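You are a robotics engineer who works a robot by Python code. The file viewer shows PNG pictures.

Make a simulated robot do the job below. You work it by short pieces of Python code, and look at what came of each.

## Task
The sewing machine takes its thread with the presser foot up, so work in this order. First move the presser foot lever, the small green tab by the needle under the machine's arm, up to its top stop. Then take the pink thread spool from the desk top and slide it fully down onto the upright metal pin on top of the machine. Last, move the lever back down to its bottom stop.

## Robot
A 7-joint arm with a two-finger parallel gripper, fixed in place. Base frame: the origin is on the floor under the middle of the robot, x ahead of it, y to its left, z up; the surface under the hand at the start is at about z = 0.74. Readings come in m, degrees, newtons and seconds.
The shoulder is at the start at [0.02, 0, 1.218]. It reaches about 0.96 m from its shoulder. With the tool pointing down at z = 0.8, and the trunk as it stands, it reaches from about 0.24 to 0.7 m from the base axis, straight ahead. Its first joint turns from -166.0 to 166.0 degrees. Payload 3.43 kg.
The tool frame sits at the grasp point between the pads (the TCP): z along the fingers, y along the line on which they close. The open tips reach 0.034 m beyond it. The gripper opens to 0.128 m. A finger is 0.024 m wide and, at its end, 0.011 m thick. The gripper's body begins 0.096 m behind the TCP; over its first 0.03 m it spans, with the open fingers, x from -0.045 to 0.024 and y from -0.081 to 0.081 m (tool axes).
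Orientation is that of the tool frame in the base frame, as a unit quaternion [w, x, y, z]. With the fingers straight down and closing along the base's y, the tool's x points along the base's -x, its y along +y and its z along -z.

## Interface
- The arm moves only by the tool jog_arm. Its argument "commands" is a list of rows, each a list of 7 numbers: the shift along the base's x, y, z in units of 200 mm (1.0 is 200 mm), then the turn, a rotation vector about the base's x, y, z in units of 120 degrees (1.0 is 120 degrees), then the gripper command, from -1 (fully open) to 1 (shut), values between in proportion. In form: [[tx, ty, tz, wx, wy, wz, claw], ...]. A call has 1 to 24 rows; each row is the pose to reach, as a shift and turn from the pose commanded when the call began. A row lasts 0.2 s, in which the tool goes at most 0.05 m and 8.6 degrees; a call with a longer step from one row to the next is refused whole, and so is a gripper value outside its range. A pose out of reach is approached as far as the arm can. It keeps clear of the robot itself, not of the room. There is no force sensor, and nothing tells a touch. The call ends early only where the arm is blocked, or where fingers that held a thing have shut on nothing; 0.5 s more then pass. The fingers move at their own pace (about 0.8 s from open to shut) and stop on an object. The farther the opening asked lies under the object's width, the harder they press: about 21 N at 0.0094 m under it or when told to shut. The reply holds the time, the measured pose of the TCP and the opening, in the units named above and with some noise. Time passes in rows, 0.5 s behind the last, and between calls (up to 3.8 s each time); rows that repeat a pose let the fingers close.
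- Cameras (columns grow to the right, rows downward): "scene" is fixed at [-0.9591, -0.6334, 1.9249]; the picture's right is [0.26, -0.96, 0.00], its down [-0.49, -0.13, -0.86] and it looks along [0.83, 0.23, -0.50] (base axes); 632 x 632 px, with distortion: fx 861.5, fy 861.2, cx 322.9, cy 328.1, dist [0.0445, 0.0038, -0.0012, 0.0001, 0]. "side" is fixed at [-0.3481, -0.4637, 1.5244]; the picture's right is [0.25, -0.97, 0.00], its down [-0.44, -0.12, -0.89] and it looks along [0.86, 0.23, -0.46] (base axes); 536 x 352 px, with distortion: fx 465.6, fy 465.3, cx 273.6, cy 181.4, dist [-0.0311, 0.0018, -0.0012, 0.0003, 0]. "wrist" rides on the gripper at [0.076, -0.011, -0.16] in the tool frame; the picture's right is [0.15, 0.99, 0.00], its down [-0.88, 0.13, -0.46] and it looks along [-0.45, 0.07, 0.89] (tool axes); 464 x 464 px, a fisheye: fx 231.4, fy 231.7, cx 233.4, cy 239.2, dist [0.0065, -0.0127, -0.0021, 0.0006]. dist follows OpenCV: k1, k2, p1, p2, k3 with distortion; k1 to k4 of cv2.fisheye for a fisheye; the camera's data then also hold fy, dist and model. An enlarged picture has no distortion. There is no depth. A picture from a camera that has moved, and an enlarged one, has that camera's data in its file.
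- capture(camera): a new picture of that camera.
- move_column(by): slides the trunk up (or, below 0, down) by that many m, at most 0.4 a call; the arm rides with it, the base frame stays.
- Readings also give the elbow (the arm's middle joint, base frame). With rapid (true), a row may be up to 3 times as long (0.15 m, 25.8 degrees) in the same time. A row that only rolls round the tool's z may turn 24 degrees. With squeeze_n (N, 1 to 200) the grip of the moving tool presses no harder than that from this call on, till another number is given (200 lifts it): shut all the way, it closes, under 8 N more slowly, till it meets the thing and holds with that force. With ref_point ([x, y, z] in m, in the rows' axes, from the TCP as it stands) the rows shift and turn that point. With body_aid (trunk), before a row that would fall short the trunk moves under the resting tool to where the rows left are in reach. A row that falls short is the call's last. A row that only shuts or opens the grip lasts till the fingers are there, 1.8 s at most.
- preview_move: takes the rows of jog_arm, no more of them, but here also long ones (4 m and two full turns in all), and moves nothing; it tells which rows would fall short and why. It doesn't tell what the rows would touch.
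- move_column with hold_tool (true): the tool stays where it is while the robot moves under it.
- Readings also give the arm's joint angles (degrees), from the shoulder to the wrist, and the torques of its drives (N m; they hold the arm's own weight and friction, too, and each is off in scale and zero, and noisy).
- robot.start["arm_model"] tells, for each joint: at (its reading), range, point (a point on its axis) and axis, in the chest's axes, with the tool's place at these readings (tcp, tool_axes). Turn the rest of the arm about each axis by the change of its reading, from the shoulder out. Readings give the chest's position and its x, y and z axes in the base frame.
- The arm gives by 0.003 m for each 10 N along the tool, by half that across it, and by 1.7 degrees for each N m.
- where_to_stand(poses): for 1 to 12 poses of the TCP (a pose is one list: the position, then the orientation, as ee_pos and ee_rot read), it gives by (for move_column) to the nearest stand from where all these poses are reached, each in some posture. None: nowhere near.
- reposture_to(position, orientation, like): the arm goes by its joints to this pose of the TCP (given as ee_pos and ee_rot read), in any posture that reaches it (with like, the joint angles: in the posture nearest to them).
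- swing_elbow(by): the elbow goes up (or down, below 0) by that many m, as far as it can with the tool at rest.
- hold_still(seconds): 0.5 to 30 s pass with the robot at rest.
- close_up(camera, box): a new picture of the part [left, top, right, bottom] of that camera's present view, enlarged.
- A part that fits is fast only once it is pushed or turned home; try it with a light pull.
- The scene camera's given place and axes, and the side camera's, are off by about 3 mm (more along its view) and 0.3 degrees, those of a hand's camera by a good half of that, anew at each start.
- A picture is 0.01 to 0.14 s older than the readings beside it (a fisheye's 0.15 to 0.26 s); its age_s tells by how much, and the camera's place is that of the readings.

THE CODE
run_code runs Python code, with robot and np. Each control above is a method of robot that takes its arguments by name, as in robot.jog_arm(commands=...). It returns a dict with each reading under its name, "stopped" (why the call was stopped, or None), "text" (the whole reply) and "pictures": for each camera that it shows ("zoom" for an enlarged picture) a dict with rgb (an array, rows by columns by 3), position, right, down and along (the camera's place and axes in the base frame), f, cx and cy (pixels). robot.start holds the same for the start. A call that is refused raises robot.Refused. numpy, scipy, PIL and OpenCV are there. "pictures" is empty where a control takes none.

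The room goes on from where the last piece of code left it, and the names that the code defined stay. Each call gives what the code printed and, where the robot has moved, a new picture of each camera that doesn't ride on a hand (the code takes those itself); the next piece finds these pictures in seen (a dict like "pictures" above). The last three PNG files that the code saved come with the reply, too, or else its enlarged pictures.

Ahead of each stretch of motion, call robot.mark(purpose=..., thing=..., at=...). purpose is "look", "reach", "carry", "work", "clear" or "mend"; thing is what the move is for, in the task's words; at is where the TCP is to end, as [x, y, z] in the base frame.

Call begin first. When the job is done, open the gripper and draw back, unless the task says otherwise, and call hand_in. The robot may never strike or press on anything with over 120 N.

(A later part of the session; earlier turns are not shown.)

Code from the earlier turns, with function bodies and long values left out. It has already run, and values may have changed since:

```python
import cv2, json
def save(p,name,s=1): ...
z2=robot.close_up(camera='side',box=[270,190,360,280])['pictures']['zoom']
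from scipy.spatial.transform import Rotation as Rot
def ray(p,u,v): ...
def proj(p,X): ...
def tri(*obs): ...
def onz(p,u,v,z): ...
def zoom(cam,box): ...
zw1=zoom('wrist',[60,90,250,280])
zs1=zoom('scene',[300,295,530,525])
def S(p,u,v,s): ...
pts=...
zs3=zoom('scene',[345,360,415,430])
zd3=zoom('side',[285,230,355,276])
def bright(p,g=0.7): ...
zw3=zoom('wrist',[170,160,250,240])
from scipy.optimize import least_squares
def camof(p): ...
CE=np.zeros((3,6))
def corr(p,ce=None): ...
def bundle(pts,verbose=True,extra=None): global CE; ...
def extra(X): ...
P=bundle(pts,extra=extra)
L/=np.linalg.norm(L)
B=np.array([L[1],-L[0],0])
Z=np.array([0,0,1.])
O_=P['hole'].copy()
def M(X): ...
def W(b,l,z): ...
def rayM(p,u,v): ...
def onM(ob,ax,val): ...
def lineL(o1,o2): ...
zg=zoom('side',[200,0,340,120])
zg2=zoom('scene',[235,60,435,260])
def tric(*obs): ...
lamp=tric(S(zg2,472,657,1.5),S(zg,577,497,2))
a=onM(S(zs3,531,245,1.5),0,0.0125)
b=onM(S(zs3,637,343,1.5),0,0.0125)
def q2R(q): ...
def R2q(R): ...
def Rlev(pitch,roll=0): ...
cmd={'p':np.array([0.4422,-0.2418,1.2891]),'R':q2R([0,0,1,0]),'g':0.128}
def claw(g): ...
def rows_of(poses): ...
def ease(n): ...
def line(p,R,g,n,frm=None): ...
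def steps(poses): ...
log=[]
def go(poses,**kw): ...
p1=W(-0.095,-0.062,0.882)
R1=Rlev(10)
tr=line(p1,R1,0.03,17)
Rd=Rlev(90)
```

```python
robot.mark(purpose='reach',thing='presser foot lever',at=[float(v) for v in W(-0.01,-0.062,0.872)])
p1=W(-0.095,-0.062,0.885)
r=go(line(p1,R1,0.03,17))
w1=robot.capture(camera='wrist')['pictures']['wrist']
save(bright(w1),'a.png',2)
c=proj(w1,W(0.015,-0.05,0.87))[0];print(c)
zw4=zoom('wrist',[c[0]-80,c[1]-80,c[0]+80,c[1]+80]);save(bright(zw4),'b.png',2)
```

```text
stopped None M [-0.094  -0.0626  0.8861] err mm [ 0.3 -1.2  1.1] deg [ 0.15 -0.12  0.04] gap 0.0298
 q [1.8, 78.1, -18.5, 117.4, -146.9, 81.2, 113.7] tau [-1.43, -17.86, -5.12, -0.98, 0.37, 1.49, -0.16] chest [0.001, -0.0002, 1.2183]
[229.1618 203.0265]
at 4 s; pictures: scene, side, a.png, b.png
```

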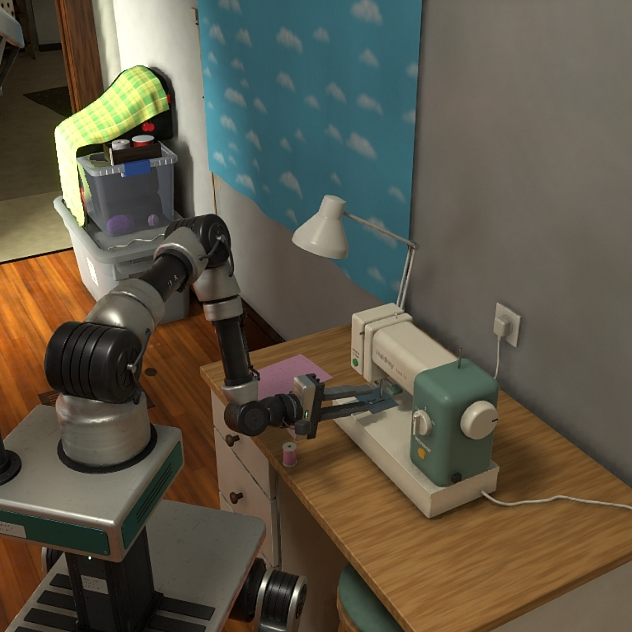

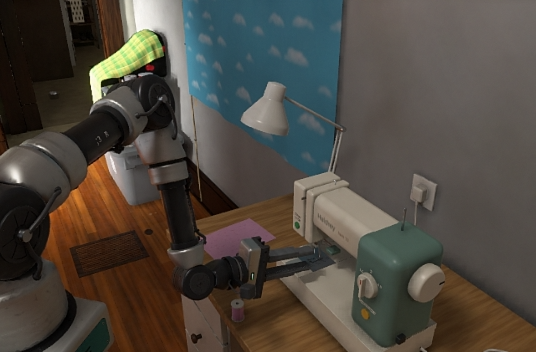

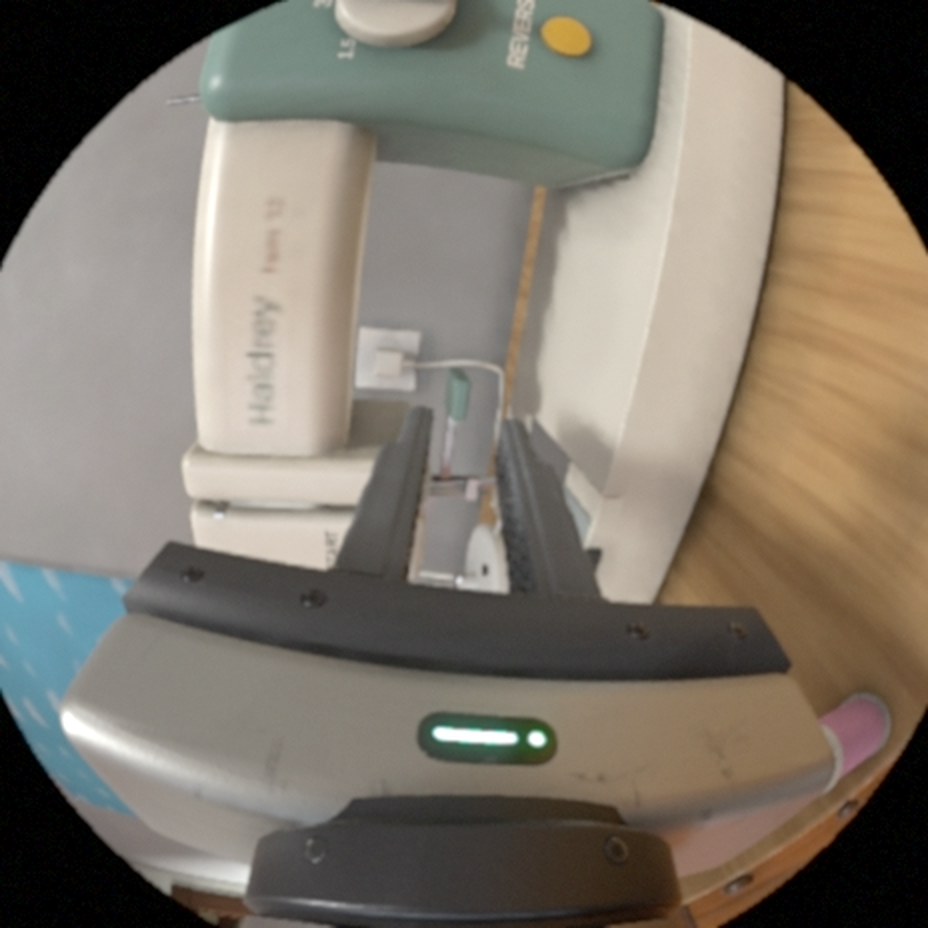

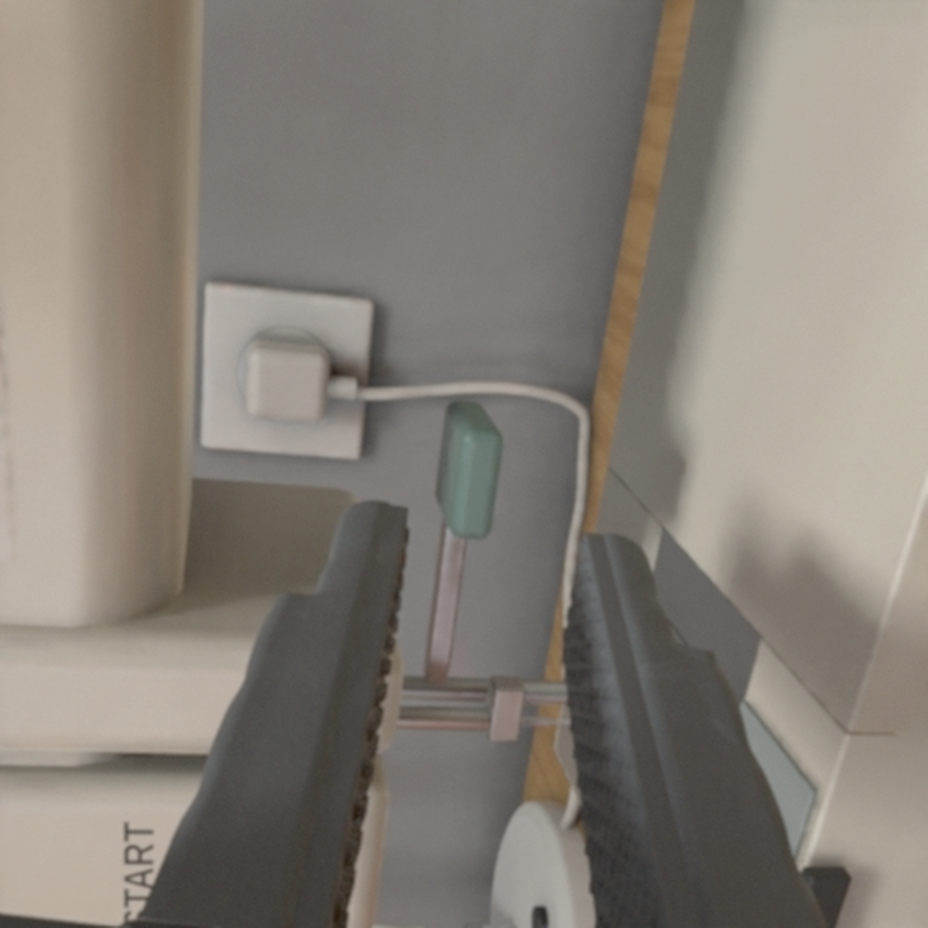

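```python
zw5=zoom('wrist',[190,175,268,253]);save(bright(zw5),'a.png',2)
zw6=zoom('wrist',[60,10,140,90]);save(bright(zw6),'b.png',2)
zs4=zoom('scene',[315,340,420,445]);save(bright(zs4),'c.png',1.5)
```

```text
at 4 s; pictures: a.png, b.png, c.png
```

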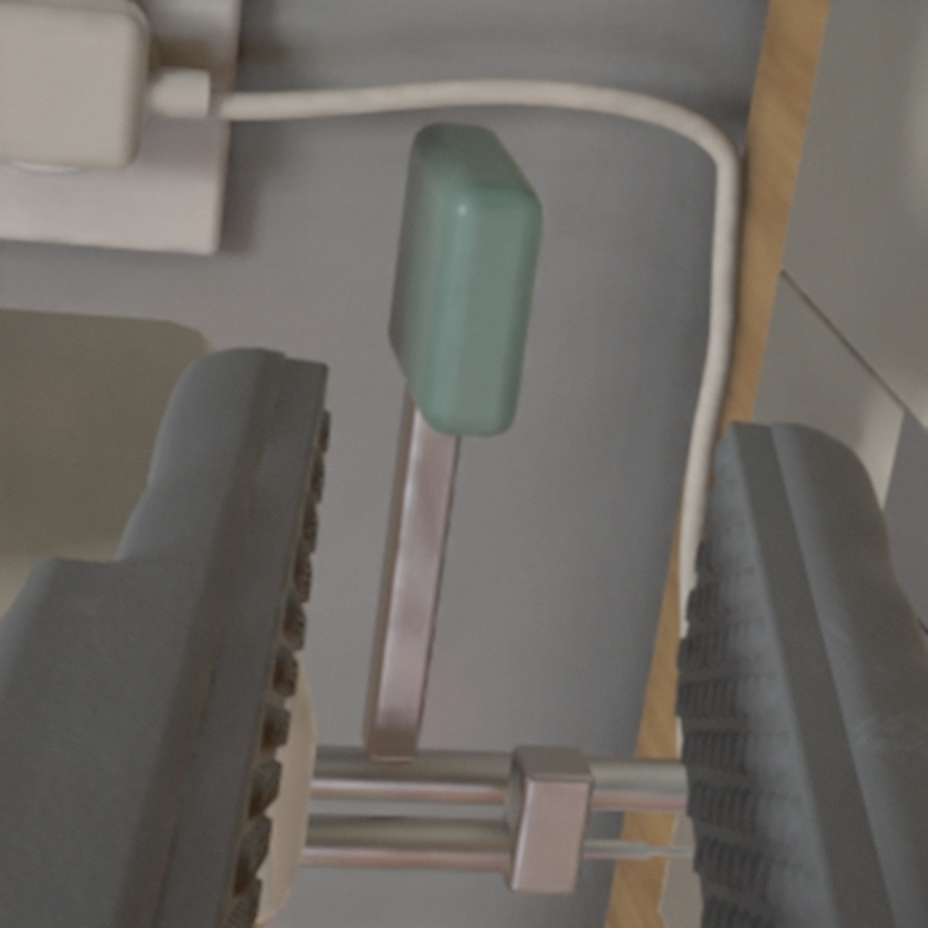

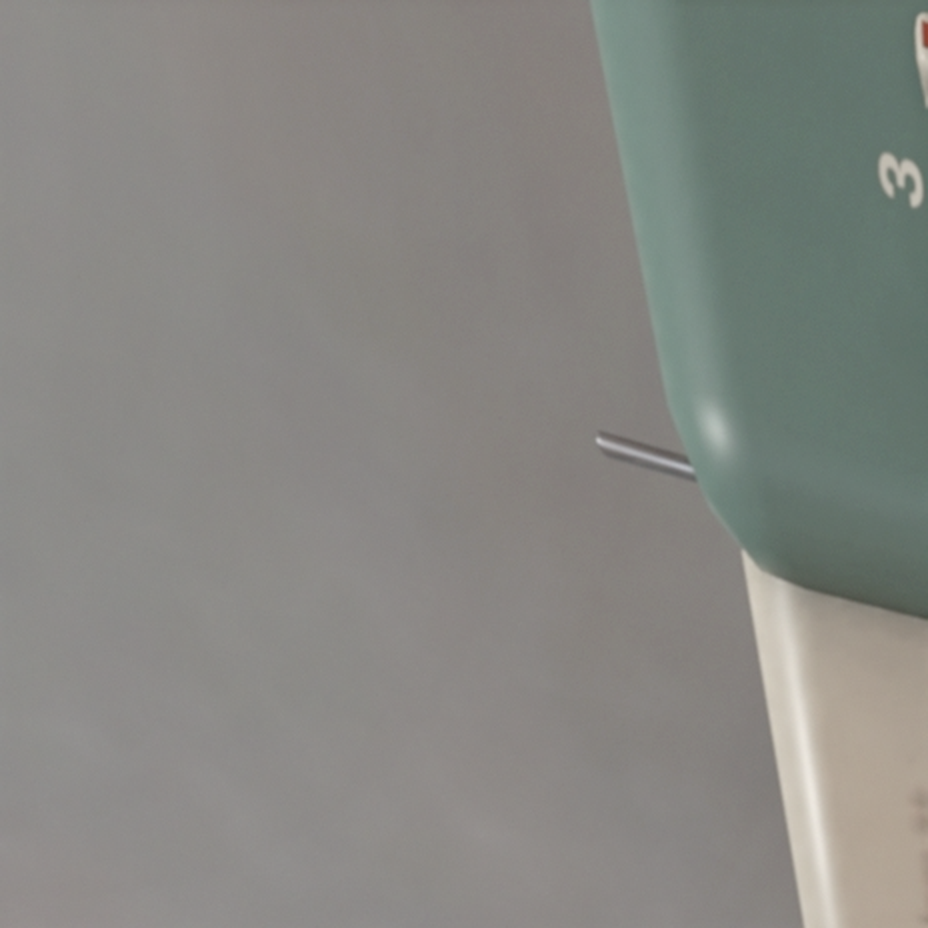

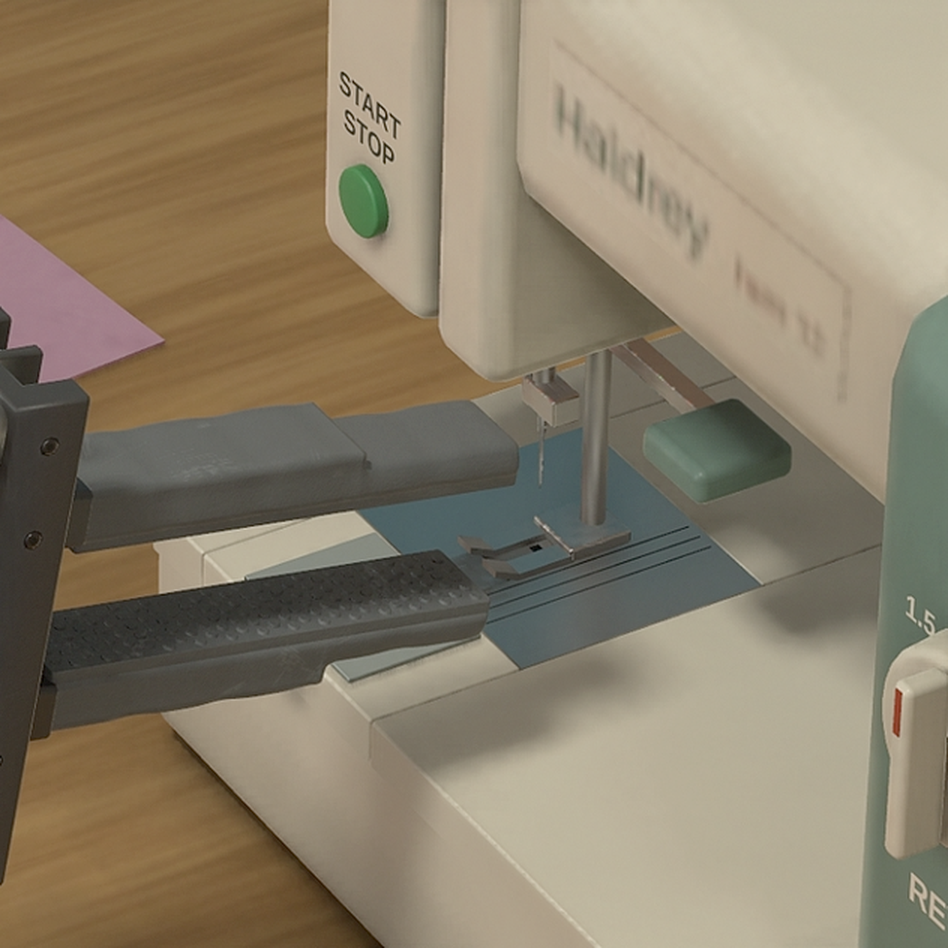

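```python
pts['pin_top'].append(S(zw6,598,437.5,2))
pts['tab_FRt'].append(S(zw5,460,203,2))
pts['tab_FRb'].append(S(zw5,539,203,2))
pts['pl_BR'].append(S(zw5,904,410,2))
pts['pl_FR'].append(S(zw4,762,637,2))
pts['seam'].append(S(zw4,849,732,2))
pts['cov_FR'].append(S(zw4,814,790,2))
pts['rev'].append(S(w1,567,35,2))
pts['clamp_FRt']=[S(zw5,527,779,2),S(zs3,424,334,1.5),S(zd3,473,233,2)]
pts['tab_c']=[S(zw5,465,280,2),S(zs3,669,405.5,1.5),S(zd3,734,307,2)]
P=bundle(pts,extra=extra)
for k in P: print(k,M(P[k]))
bf=M(P['tab_FRt'])[0]
for uv in [(455,200),(543,200),(428,432),(515,437)]: print(onM(S(zw5,*uv,2),0,bf-0.001))
print('rod',onM(S(zw5,375,755,2),0,M(P['tab_c'])[0]-.003),onM(S(zw5,415,758,2),0,M(P['tab_c'])[0]-.003))
print('head bottom',onM(S(zw5,315,750,2),0,-0.035))
print('arm bottom',onM(S(zw4,192,450,2),0,-0.012))
```

```text
cam err mm/deg [[-0.66 -1.44  0.36 -0.08 -0.2  -0.1 ]
 [-0.71 -0.84  2.3  -0.13  0.08 -0.06]
 [ 0.75 -0.24 -1.41 -0.05  0.01  0.07]]
pin_top [ 0.4503 -0.5119  1.0728] sd [1.4 0.6 0.9] res [0.2 0.7 0.6 0.7]
pin_base [ 0.4507 -0.5127  1.0248] sd [1.5 0.7 1. ] res [0.9 0.4 0.4]
bed_FR [ 0.3233 -0.4913  0.8093] sd [1.7 0.9 1.1] res [0.9 0.9]
bed_FL [ 0.591  -0.2237  0.8097] sd [1.8 0.9 1.1] res [0.1 0.3 0.3]
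start [ 0.5803 -0.2776  0.9157] sd [1.8 0.8 1.2] res [0.7 0.4 0.3]
rev [ 0.3763 -0.4615  0.8626] sd [1.5 0.7 1. ] res [1.1 0.4 0.1 0.9]
cloth [ 0.7682 -0.1786  0.7377] sd [2.5 1.  1.8] res [0.1 1.  0.8]
spool_top [ 0.4256 -0.1745  0.7815] sd [1.7 1.  1.4] res [0.  0.1 0.1]
pl_FR [ 0.5477 -0.3274  0.8097] sd [1.8 0.7 1.1] res [0.4 0.1 0.1 0.3]
pl_FL [ 0.6037 -0.2714  0.81  ] sd [1.9 0.8 1.1] res [0.4 0.3 0.3]
pl_BR [ 0.598  -0.3769  0.8099] sd [1.9 0.7 1.1] res [0.2 0.1 0.5]
cov_FR [ 0.5304 -0.2891  0.811 ] sd [1.8 0.8 1.2] res [0.1 0.4 0.4 0.8]
cov_BR [ 0.5568 -0.3153  0.8112] sd [1.8 0.8 1.3] res [0.1 0.1 0. ]
cov_BL [ 0.5921 -0.2798  0.8106] sd [1.9 0.8 1.4] res [0.6 1.6 0.4]
seam [ 0.5174 -0.2979  0.8096] sd [1.7 0.8 1.1] res [0.1 0.4 0.7]
l1f [ 0.5705 -0.3081  0.81  ] sd [1.8 0.8 1.1] res [0.2 0.2 0.1]
l3f [ 0.5634 -0.3151  0.8099] sd [1.8 0.8 1.1] res [0.2 0.2 0. ]
l1b [ 0.6176 -0.3547  0.8098] sd [2.1 0.8 1.2] res [0. 0.]
l3b [ 0.6107 -0.3618  0.8098] sd [2.1 0.8 1.2] res [0.1 0.1]
hole [ 0.5985 -0.3202  0.8098] sd [2.  0.8 1.2] res [0.2 0.2]
ndl [ 0.5918 -0.3217  0.8326] sd [12.5  2.3  9. ] res [0.1 0.1]
tab_FRt [ 0.5454 -0.3693  0.8759] sd [1.7 0.7 0.9] res [0.2 0.2 0.1]
tab_FRb [ 0.5456 -0.3702  0.8681] sd [1.7 0.7 1. ] res [0.1 0.2 0.1]
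tab_BLt [ 0.5786 -0.371   0.8767] sd [10.1  1.5  6.9] res [0. 0.]
rod_f [ 0.5675 -0.3639  0.8794] sd [10.4  1.6  7.2] res [0.1 0.1]
rod_b [ 0.5737 -0.3676  0.8779] sd [10.2  1.6  7.1] res [0. 0.]
head_FRb [ 0.5473 -0.3196  0.8925] sd [14.1  2.7  9.8] res [0.1 0.1]
clamp_FRt [ 0.5884 -0.3253  0.8603] sd [2.  0.7 1. ] res [0.2 0.3 0.5]
tab_c [ 0.5628 -0.3705  0.8718] sd [1.8 0.7 0.9] res [0.1 0.2 0.3]
pin_top [ 0.029  -0.2394  1.0728]
pin_base [ 0.0299 -0.2396  1.0248]
bed_FR [-0.0753 -0.3146  0.8093]
bed_FL [-0.0755  0.0638  0.8097]
start [-0.0449  0.0181  0.9157]
rev [-0.0589 -0.2561  0.8626]
cloth [0.0178 0.2211 0.7377]
spool_top [-0.2272 -0.0184  0.7815]
pl_FR [-0.0327 -0.04    0.8097]
pl_FL [-0.0328  0.0391  0.81  ]
pl_BR [ 0.0378 -0.0395  0.8099]
cov_FR [-0.072  -0.0253  0.811 ]
cov_BR [-0.0349 -0.0251  0.8112]
cov_BL [-0.0351  0.0249  0.8106]
seam [-0.075  -0.0406  0.8096]
l1f [-0.0303 -0.0103  0.81  ]
l3f [-0.0303 -0.0203  0.8099]
l1b [ 0.036  -0.0099  0.8098]
l3b [ 0.0361 -0.0198  0.8098]
hole [-0.002   0.001   0.8098]
ndl [-0.0056 -0.0048  0.8326]
tab_FRt [-0.0047 -0.0713  0.8759]
tab_FRb [-0.0039 -0.0718  0.8681]
tab_BLt [ 0.02   -0.0491  0.8767]
rod_f [ 0.007  -0.0518  0.8794]
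rod_b [ 0.014  -0.0501  0.8779]
head_FRb [-0.0385 -0.0349  0.8925]
clamp_FRt [-0.0055 -0.0097  0.8603]
tab_c [ 0.0085 -0.0598  0.8718]
[-0.0057 -0.0718  0.8767]
[-0.0057 -0.0726  0.8682]
[-0.0057 -0.0482  0.8763]
[-0.0057 -0.0483  0.8674]
rod [ 0.0055 -0.0059  0.8752] [ 0.0055 -0.0058  0.8707]
head bottom [-0.035  -0.0272  0.8885]
arm bottom [-0.012  -0.0652  0.9335]
at 4 s; pictures: none, as the robot has not moved
```

```python
Rl=Rlev(8)
def mark(pu,th,at): robot.mark(purpose=pu,thing=th,at=[float(v) for v in at])
def tabz(name=None):
    w=robot.capture(camera='wrist')['pictures']['wrist']
    c=proj(w,W(0.005,-0.045,0.875))[0]
    z=zoom('wrist',[c[0]-60,c[1]-60,c[0]+60,c[1]+60])
    if name: save(bright(z),name,2)
    return z
pin_=W(-0.016,-0.061,0.8745)
mark('reach','presser foot lever',pin_)
r=go(line(pin_,Rl,0.022,7))
za=tabz('a.png')
if r['stopped'] is None and np.linalg.norm(np.array(r['ee_pos'])-pin_)<0.003:
    mark('work','presser foot lever',W(-0.016,-0.061,0.893))
    r=go(line(W(-0.016,-0.061,0.888),Rl,0.022,5))
    zb=tabz('b.png')
zs5=zoom('scene',[345,360,415,430]);save(bright(zs5),'c.png',1.5)
```

```text
stopped None M [-0.0159 -0.062   0.8748] err mm [-0.6 -0.8  0.3] deg [-0.01  0.2  -0.1 ] gap 0.024
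 q [6.1, 81.4, -21.4, 103.1, -149.4, 73.3, 110.0] tau [-1.54, -19.61, -5.17, -1.77, 0.06, 1.45, -0.16] chest [0.0009, -0.0002, 1.2183]
stopped None M [-0.0175 -0.0612  0.887 ] err mm [-1.2  0.9 -1. ] deg [ 0.31  0.26 -0.19] gap 0.0228
 q [5.7, 79.5, -21.6, 104.9, -149.9, 73.2, 110.3] tau [-1.68, -24.85, -8.52, -3.5, 0.84, 3.44, -0.17] chest [0.0013, -0.0004, 1.2183]
at 8 s; pictures: scene, side, a.png, b.png, c.png
```

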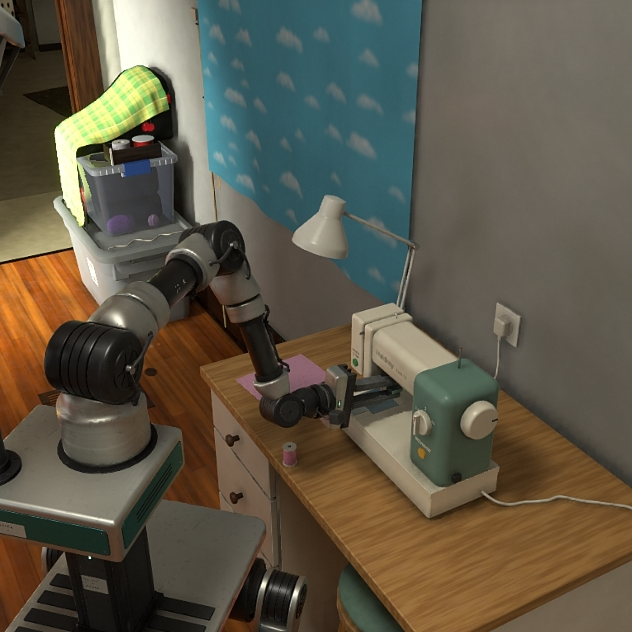

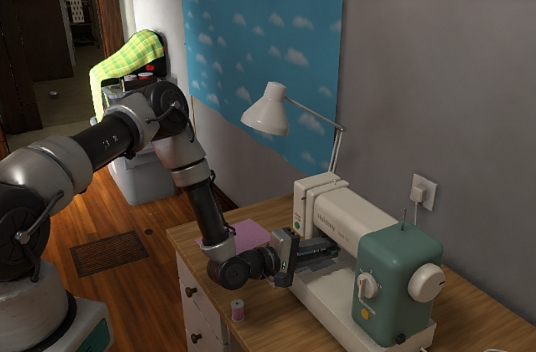

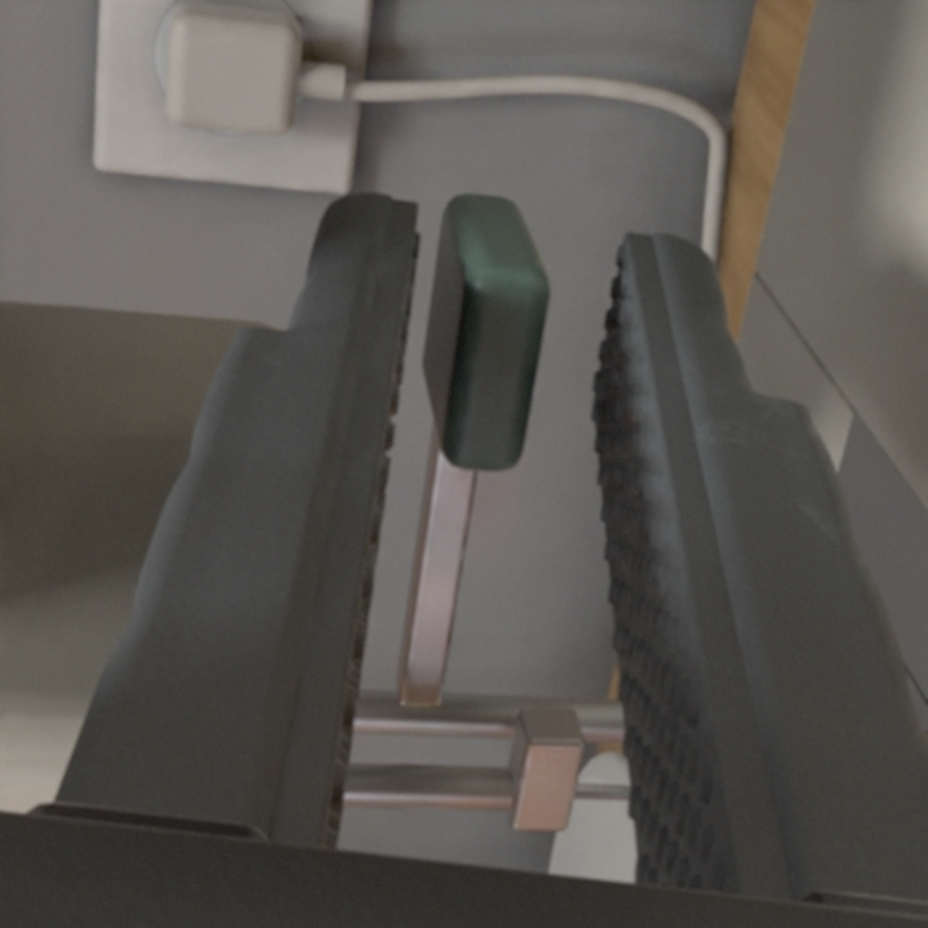

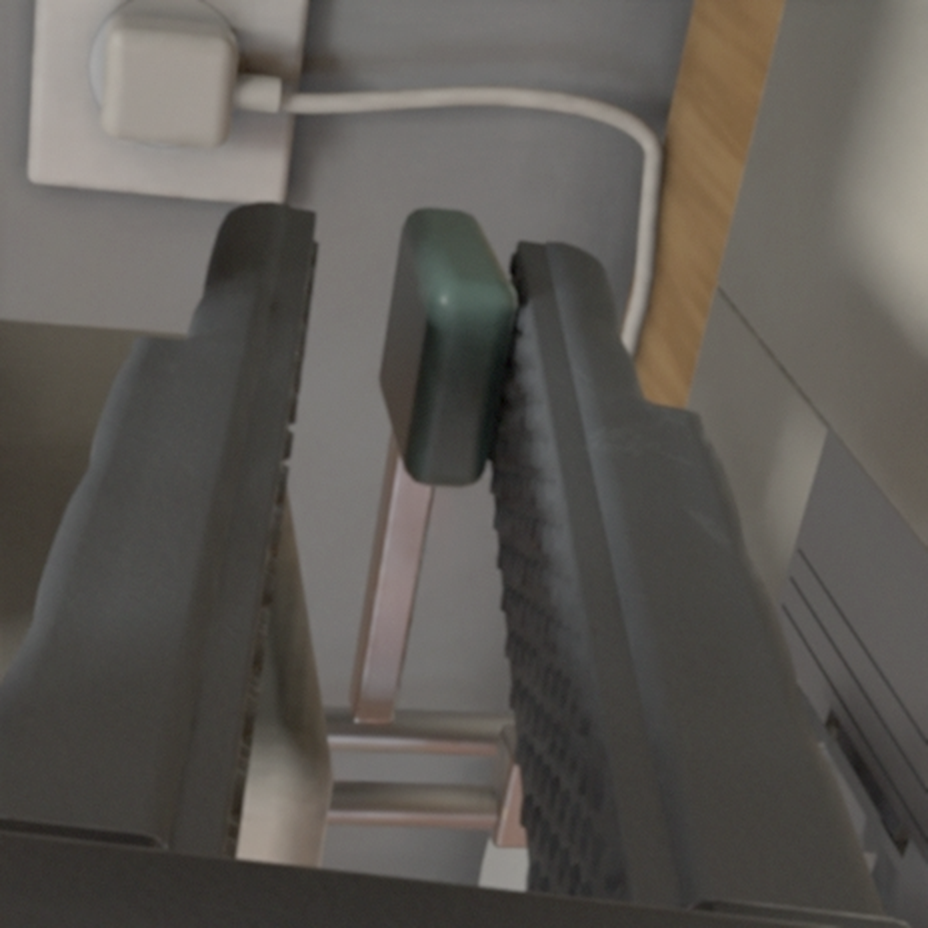

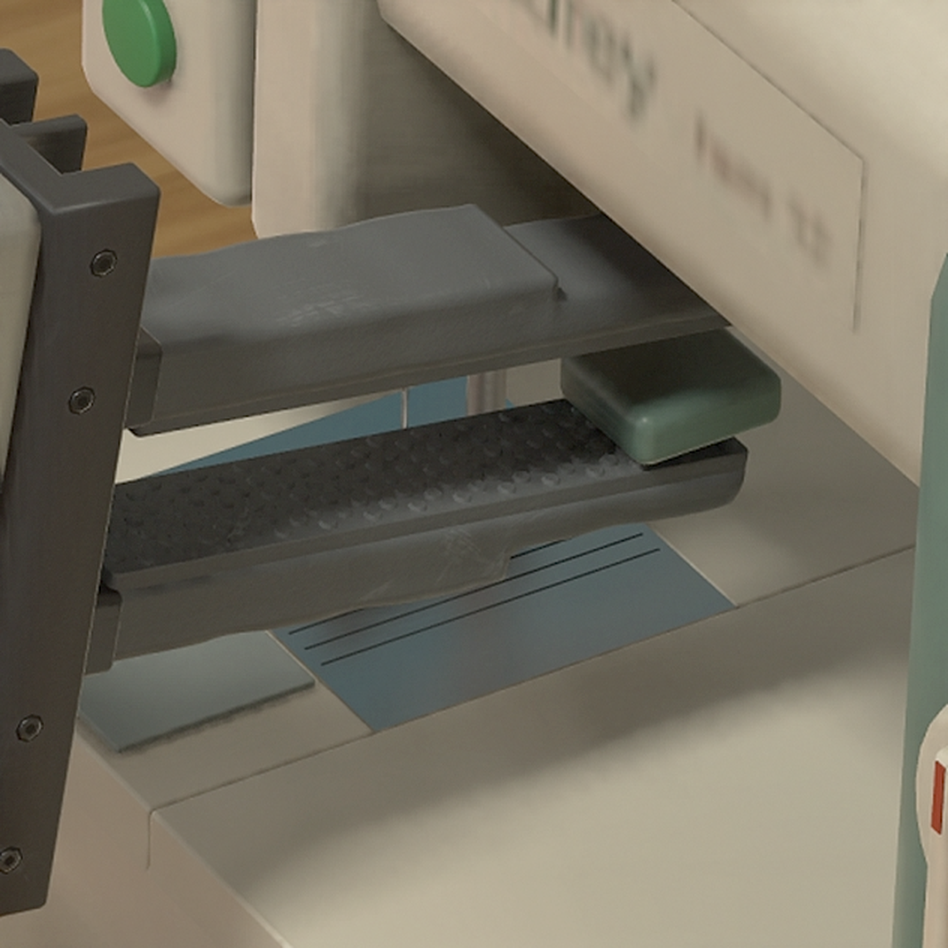

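```python
def tabrise(z):
    # bottom edge of the tab's near corner in the enlarged scene picture
    a=cv2.GaussianBlur(z['rgb'].astype(float),(0,0),0.8)[:,427:435].mean(1)
    g=(a[:,1]-a[:,0])
    idx=np.where(g[150:335]>5)[0]
    return idx.max()+150 if len(idx) else None
ppm=(proj(zs3,W(-.004,-.072,.868))-proj(zs3,W(-.004,-.072,.869)))[0,1]
print(ppm,tabrise(zs3),tabrise(zs5))
r=go(line(W(-0.016,-0.061,0.893),Rl,0.022,3))
zc=tabz('b.png')
zs6=zoom('scene',[345,360,415,430]);save(bright(zs6),'c.png',1.5);print((tabrise(zs3)-tabrise(zs6))/ppm)
```

```text
3.467299509504528 320 306
stopped None M [-0.0161 -0.0609  0.8939] err mm [-0.   0.1  0.9] deg [-0.03  0.02 -0.14] gap 0.0224
 q [5.7, 78.7, -21.8, 105.3, -150.0, 73.0, 110.2] tau [-1.52, -22.07, -6.96, -3.25, 0.61, 2.63, -0.19] chest [0.001, -0.0003, 1.2184]
9.229084453847124
at 9 s; pictures: scene, side, b.png, c.png
```

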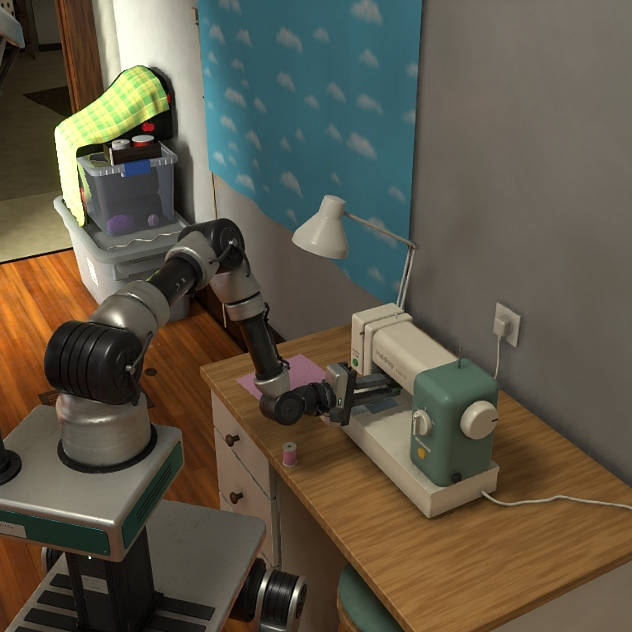

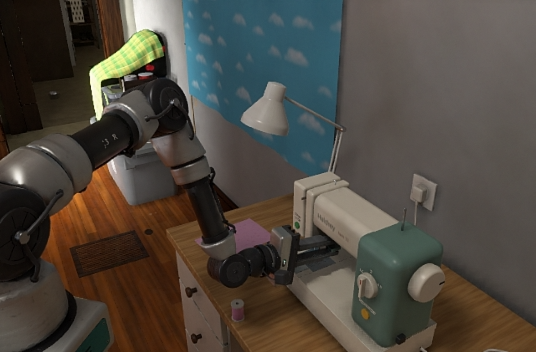

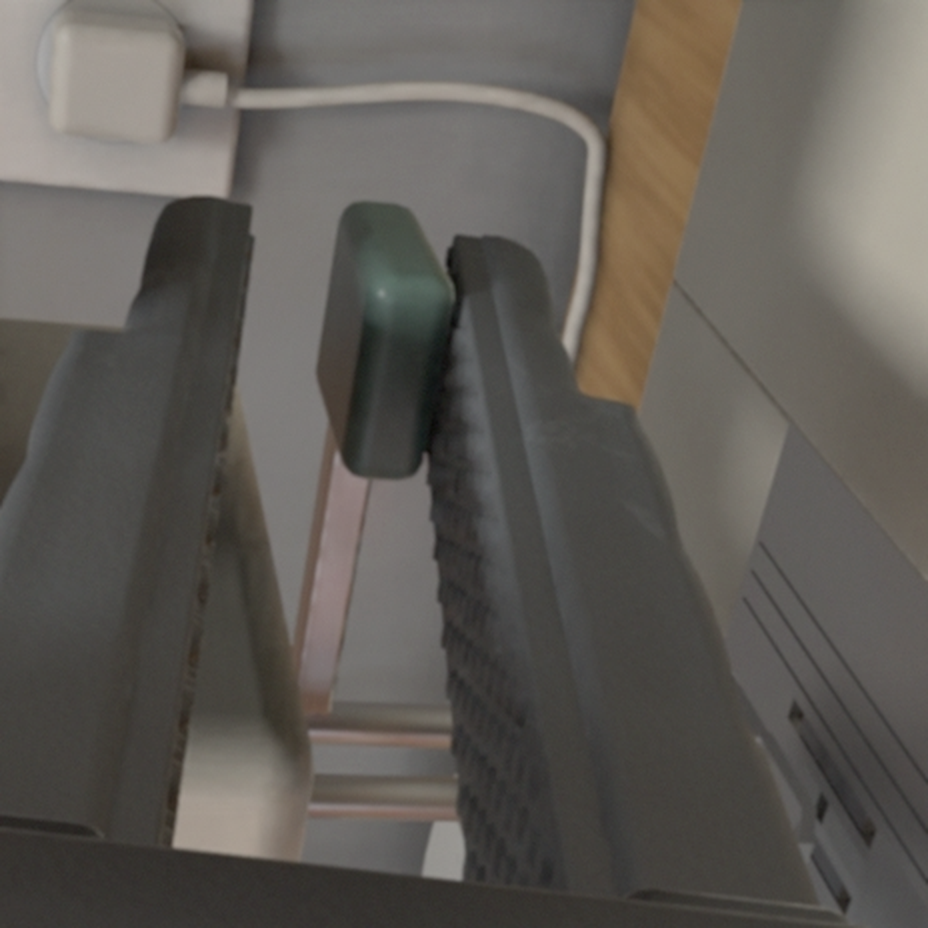

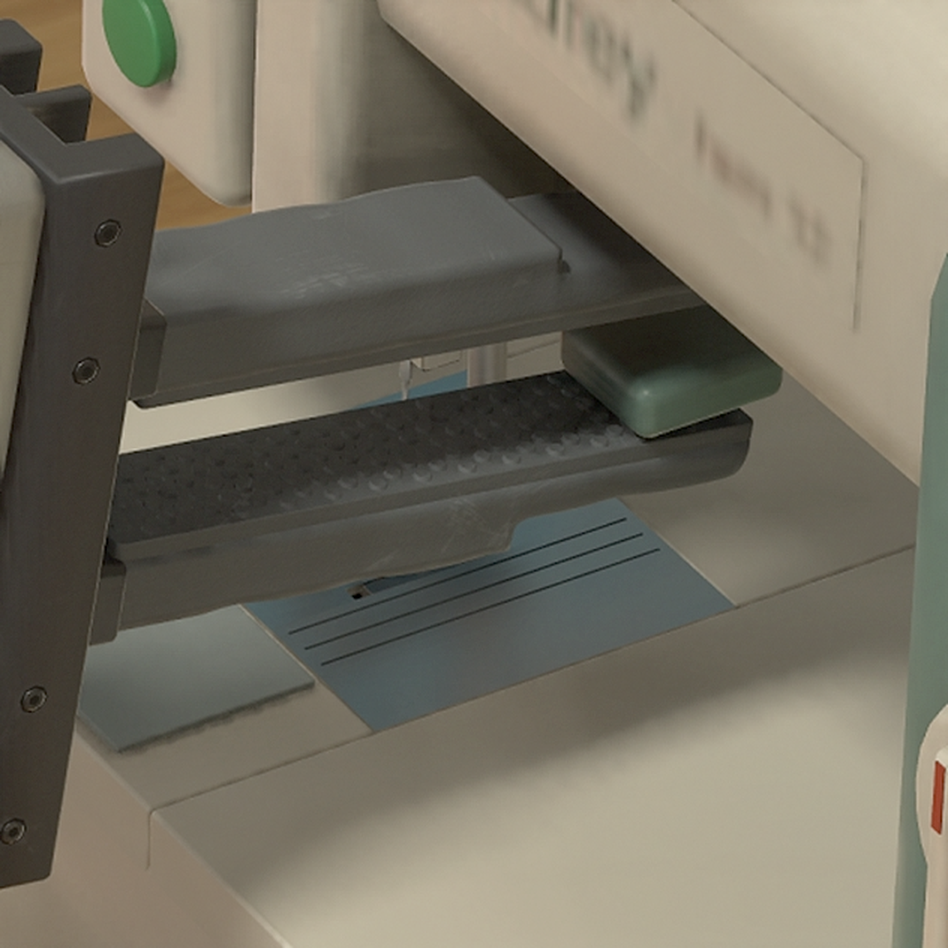

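```python
r=go(line(W(-0.016,-0.061,0.898),Rl,0.022,3))
zc=tabz('b.png')
zs6=zoom('scene',[345,360,415,430]);save(bright(zs6),'c.png',1.5);print((tabrise(zs3)-tabrise(zs6))/ppm)
```

```text
stopped None M [-0.0169 -0.0607  0.8941] err mm [-0.4  0.8 -3.9] deg [ 0.14  0.26 -0.11] gap 0.024
 q [5.6, 78.2, -21.8, 105.8, -150.2, 72.8, 110.2] tau [-1.63, -26.54, -10.48, -3.97, 1.12, 4.28, -0.15] chest [0.0002, -0.001, 1.219]
10.95953778894346
at 10 s; pictures: scene, side, b.png, c.png
```

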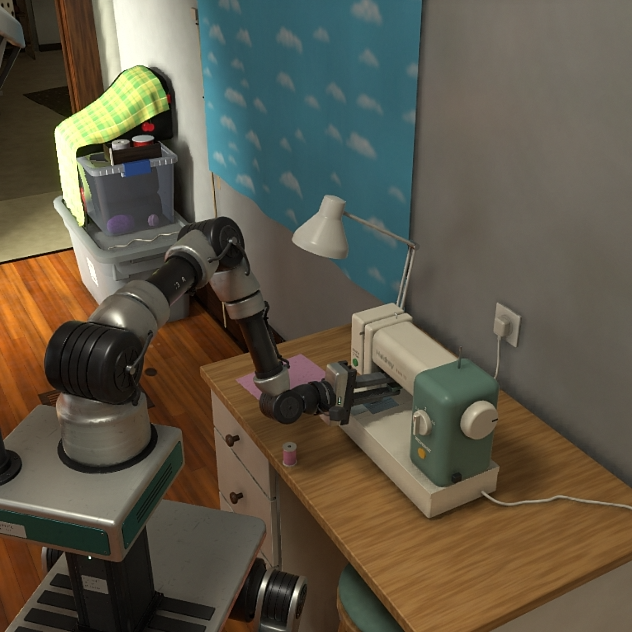

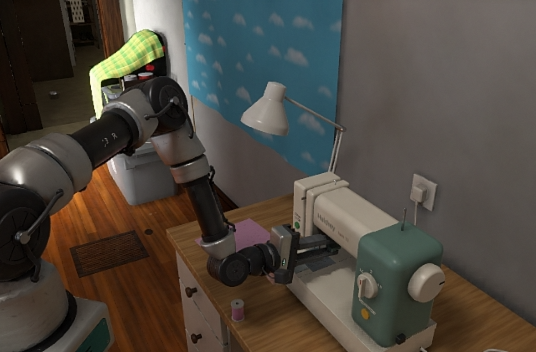

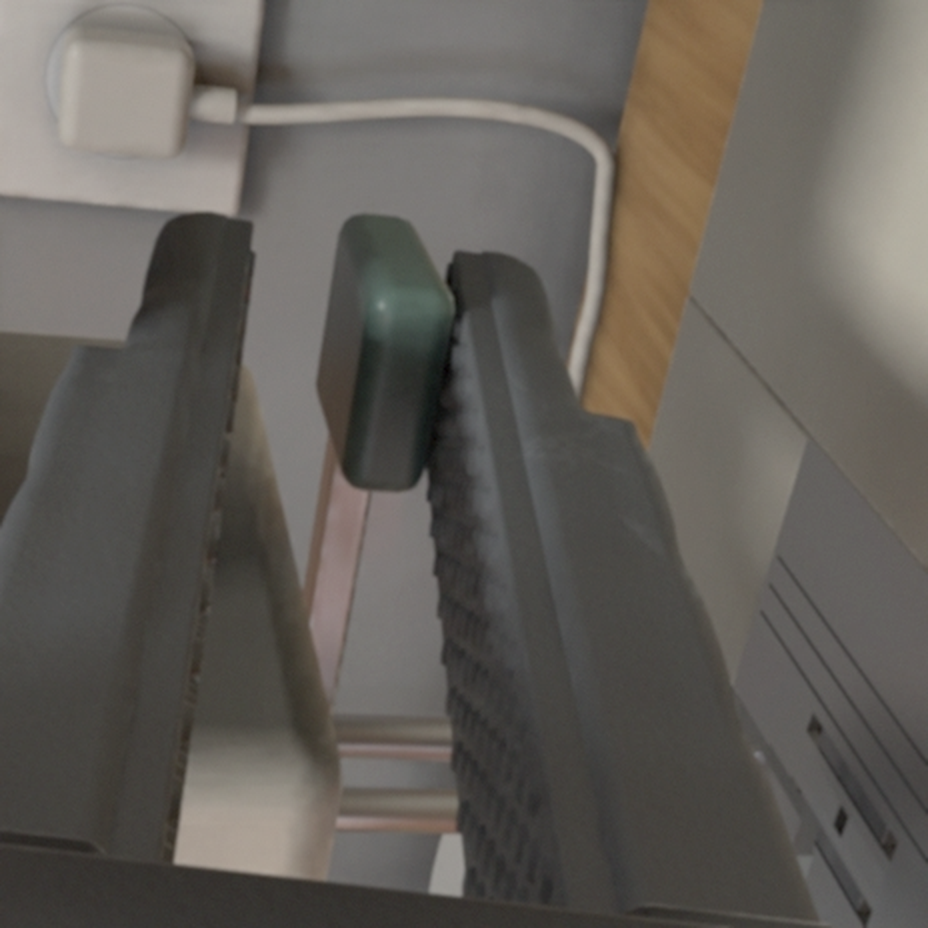

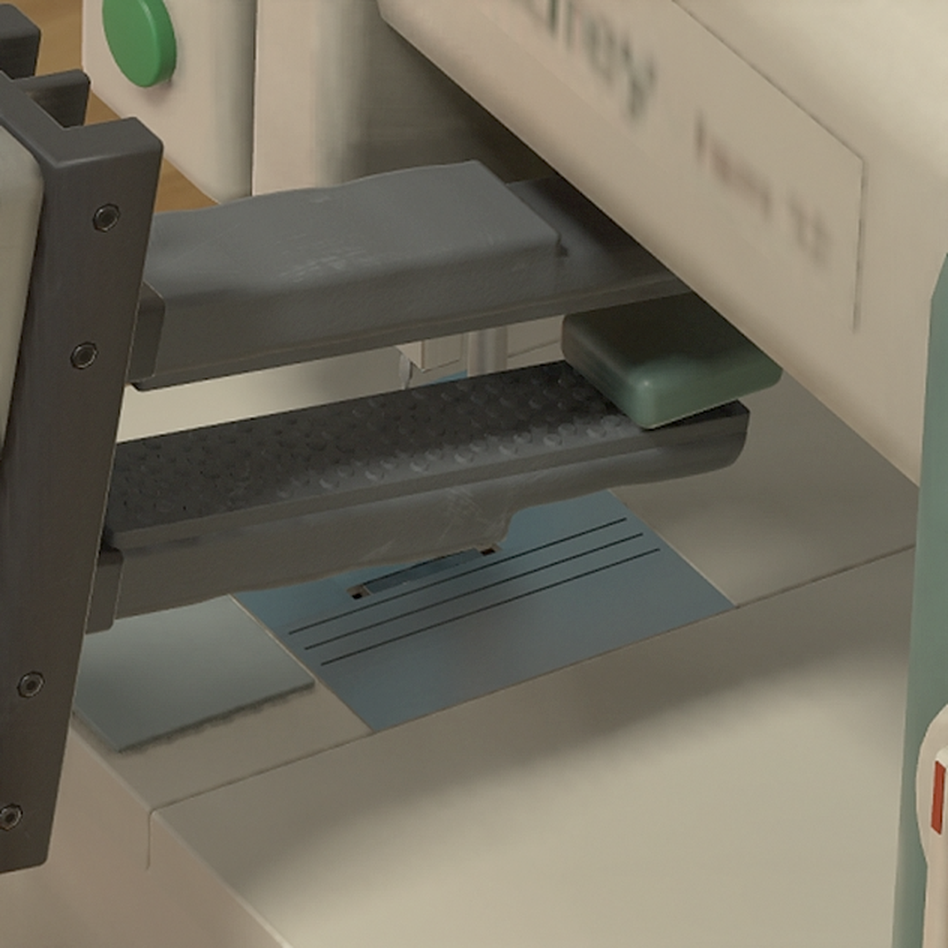

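```python
r=go(line(W(-0.016,-0.061,0.9002),Rl,0.022,2))
zs7=zoom('scene',[345,360,415,430]);save(bright(zs7),'c.png',1.5);print((tabrise(zs3)-tabrise(zs7))/ppm)
```

```text
stopped None M [-0.0167 -0.0609  0.8966] err mm [-0.4  0.5 -3.6] deg [ 0.25  0.41 -0.18] gap 0.027
 q [5.5, 77.9, -21.9, 106.2, -150.3, 72.7, 110.1] tau [-0.71, -30.43, -12.57, -6.51, 1.77, 6.45, -0.11] chest [0.0006, -0.0012, 1.2191]
10.95953778894346
at 11 s; pictures: scene, side, c.png
```

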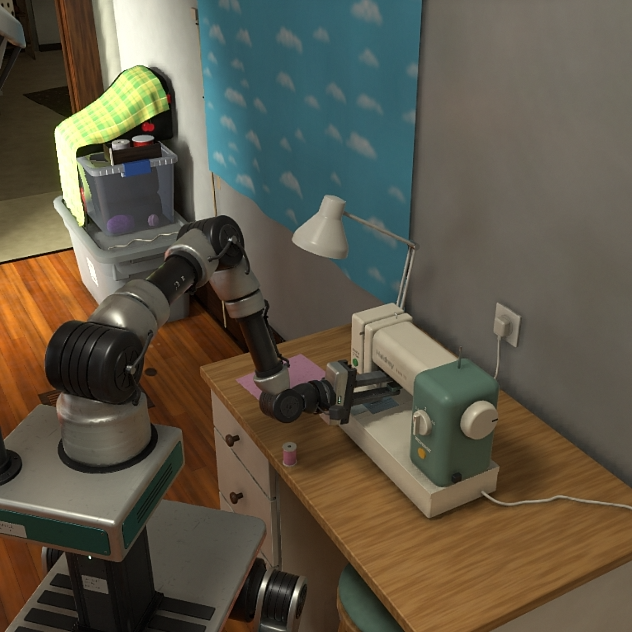

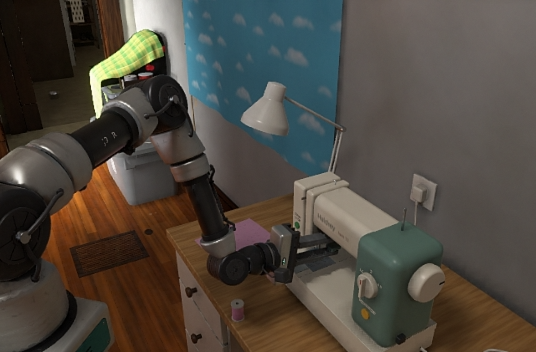

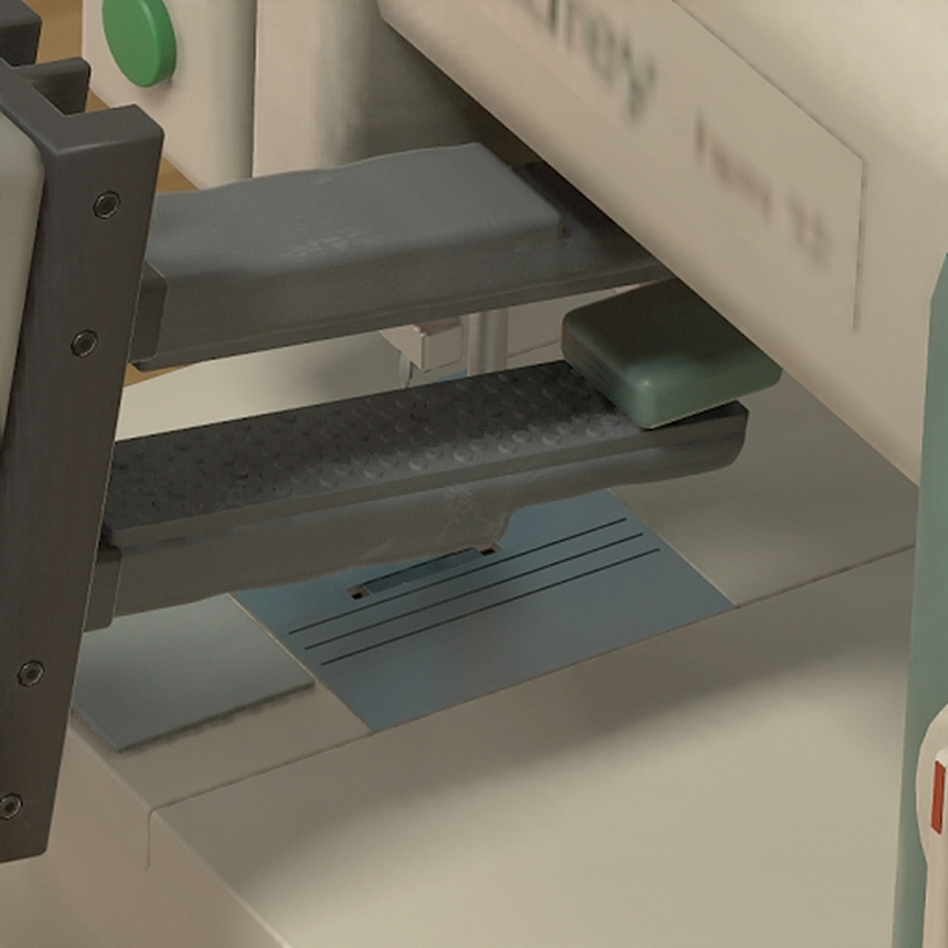

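```python
pe=W(-0.085,-0.061,0.897)
mark('clear','presser foot lever',pe)
tr=[(W(b,-0.061,z),Rl,0.022) for b,z in [(-0.016,0.894),(-0.019,0.889),(-0.030,0.889),(-0.047,0.891),(-0.065,0.894),(-0.078,0.896),(-0.085,0.897)]]
r=go(tr)
zs8=zoom('scene',[345,360,415,430]);save(bright(zs8),'c.png',1.5);print((tabrise(zs3)-tabrise(zs8))/ppm)
sp=P['spool_top']
for pitch in (90,):
    Rd=Rlev(pitch)
    tr=line(sp+Z*0.075,Rd,0.06,14);print(steps(tr))
    tr2=[(sp,Rd,.03),(sp+Z*.15,Rd,.03),(W(-0.17,-0.08,1.05),Rd,.03),(W(-0.1,-0.15,1.13),Rd,.03),(W(-0.03,-0.2,1.15),Rd,.03),(P['pin_top']+Z*.08,Rd,.03),(P['pin_top']-Z*.01,Rd,.03)]
    print(robot.preview_move(commands=rows_of(tr+tr2))['text'])
```

```text
stopped None M [-0.0853 -0.0601  0.8988] err mm [0.4 0.9 1.8] deg [-0.04 -0.16 -0.12] gap 0.0224
 q [1.3, 77.5, -19.5, 116.7, -146.2, 81.4, 113.4] tau [-2.45, -18.53, -4.24, -0.36, 0.28, 1.6, -0.18] chest [-0.0009, 0.0004, 1.2194]
10.95953778894346
(np.float64(0.01502745159625257), np.float64(8.00874635568514))
every row is in reach
at 13 s; pictures: scene, side, c.png
```

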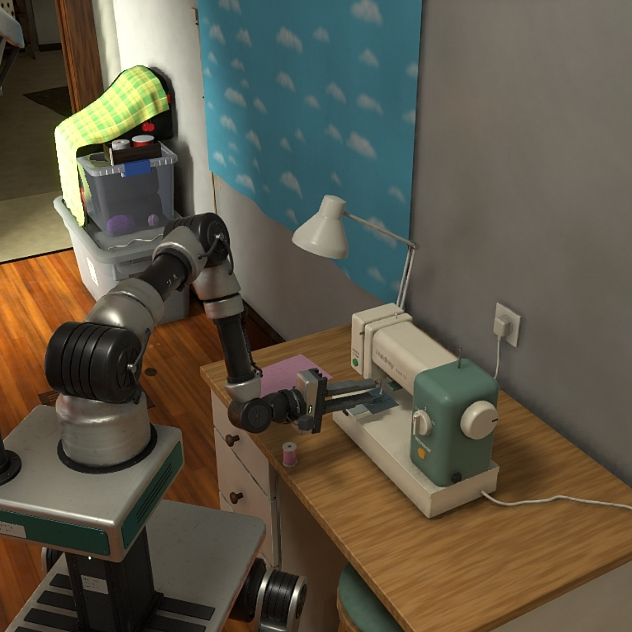

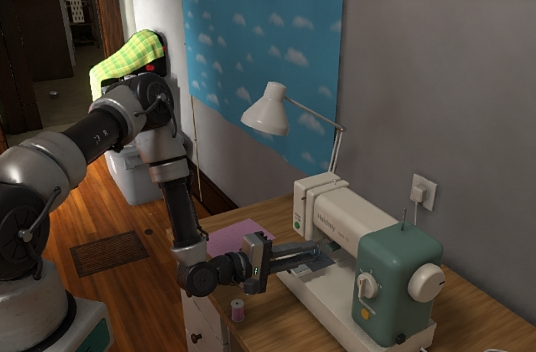

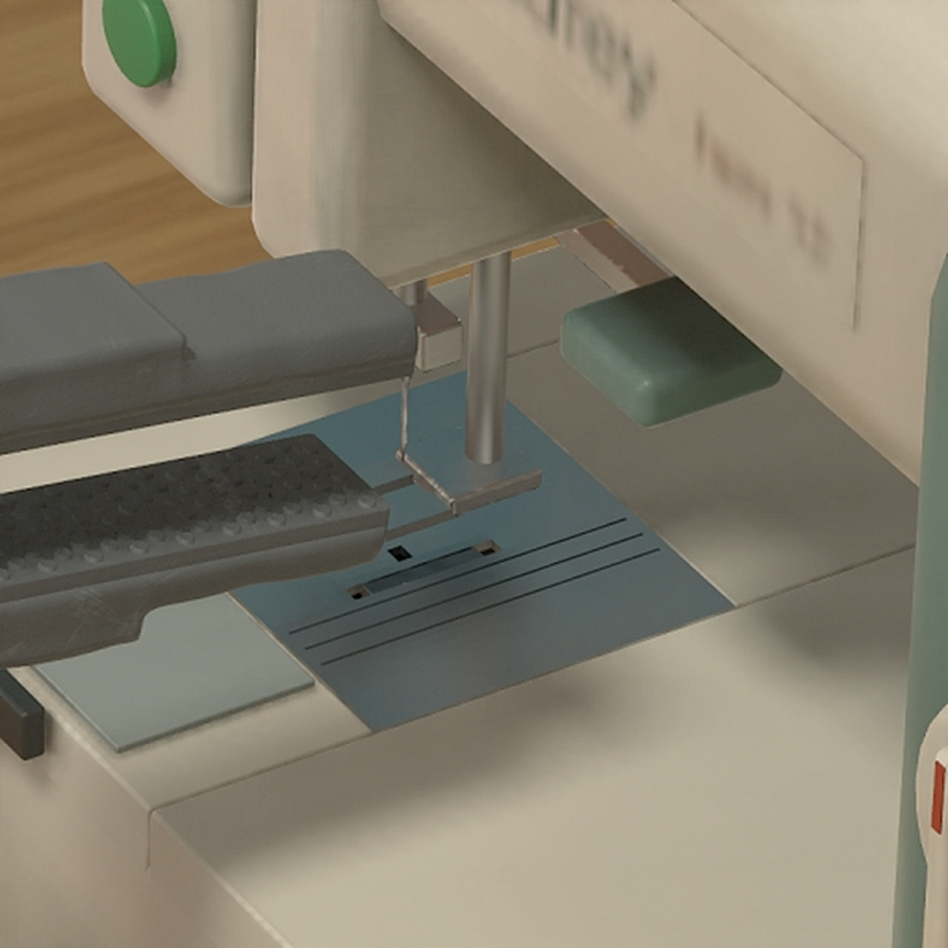

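```python
Rd=Rlev(90)
mark('reach','pink thread spool',sp+Z*-0.003)
r=go(line(sp+Z*0.06,Rd,0.055,15))
w2=robot.capture(camera='wrist')['pictures']['wrist'];save(bright(w2),'a.png',2)
c=proj(w2,sp-Z*0.02)[0];print(c)
zw7=zoom('wrist',[c[0]-40,c[1]-40,c[0]+40,c[1]+40]);save(bright(zw7),'b.png',2)
zs9=zoom('scene',[240,385,345,490]);save(bright(zs9),'c.png',1.5)
print(proj(corr(zw7),sp)*2+.5)
```

```text
stopped None M [-0.2275 -0.0173  0.8411] err mm [ 0.6  1.  -0.4] deg [-0.   -0.    0.07] gap 0.0553
 q [10.7, 52.5, -14.8, 111.5, -144.5, -20.6, 81.4] tau [-1.81, -18.44, -2.59, -3.18, -0.31, 0.16, -0.14] chest [-0.0009, 0.0005, 1.2192]
[232.1615 201.104 ]
[[457.1526 554.4285]]
at 16 s; pictures: scene, side, a.png, b.png, c.png
```

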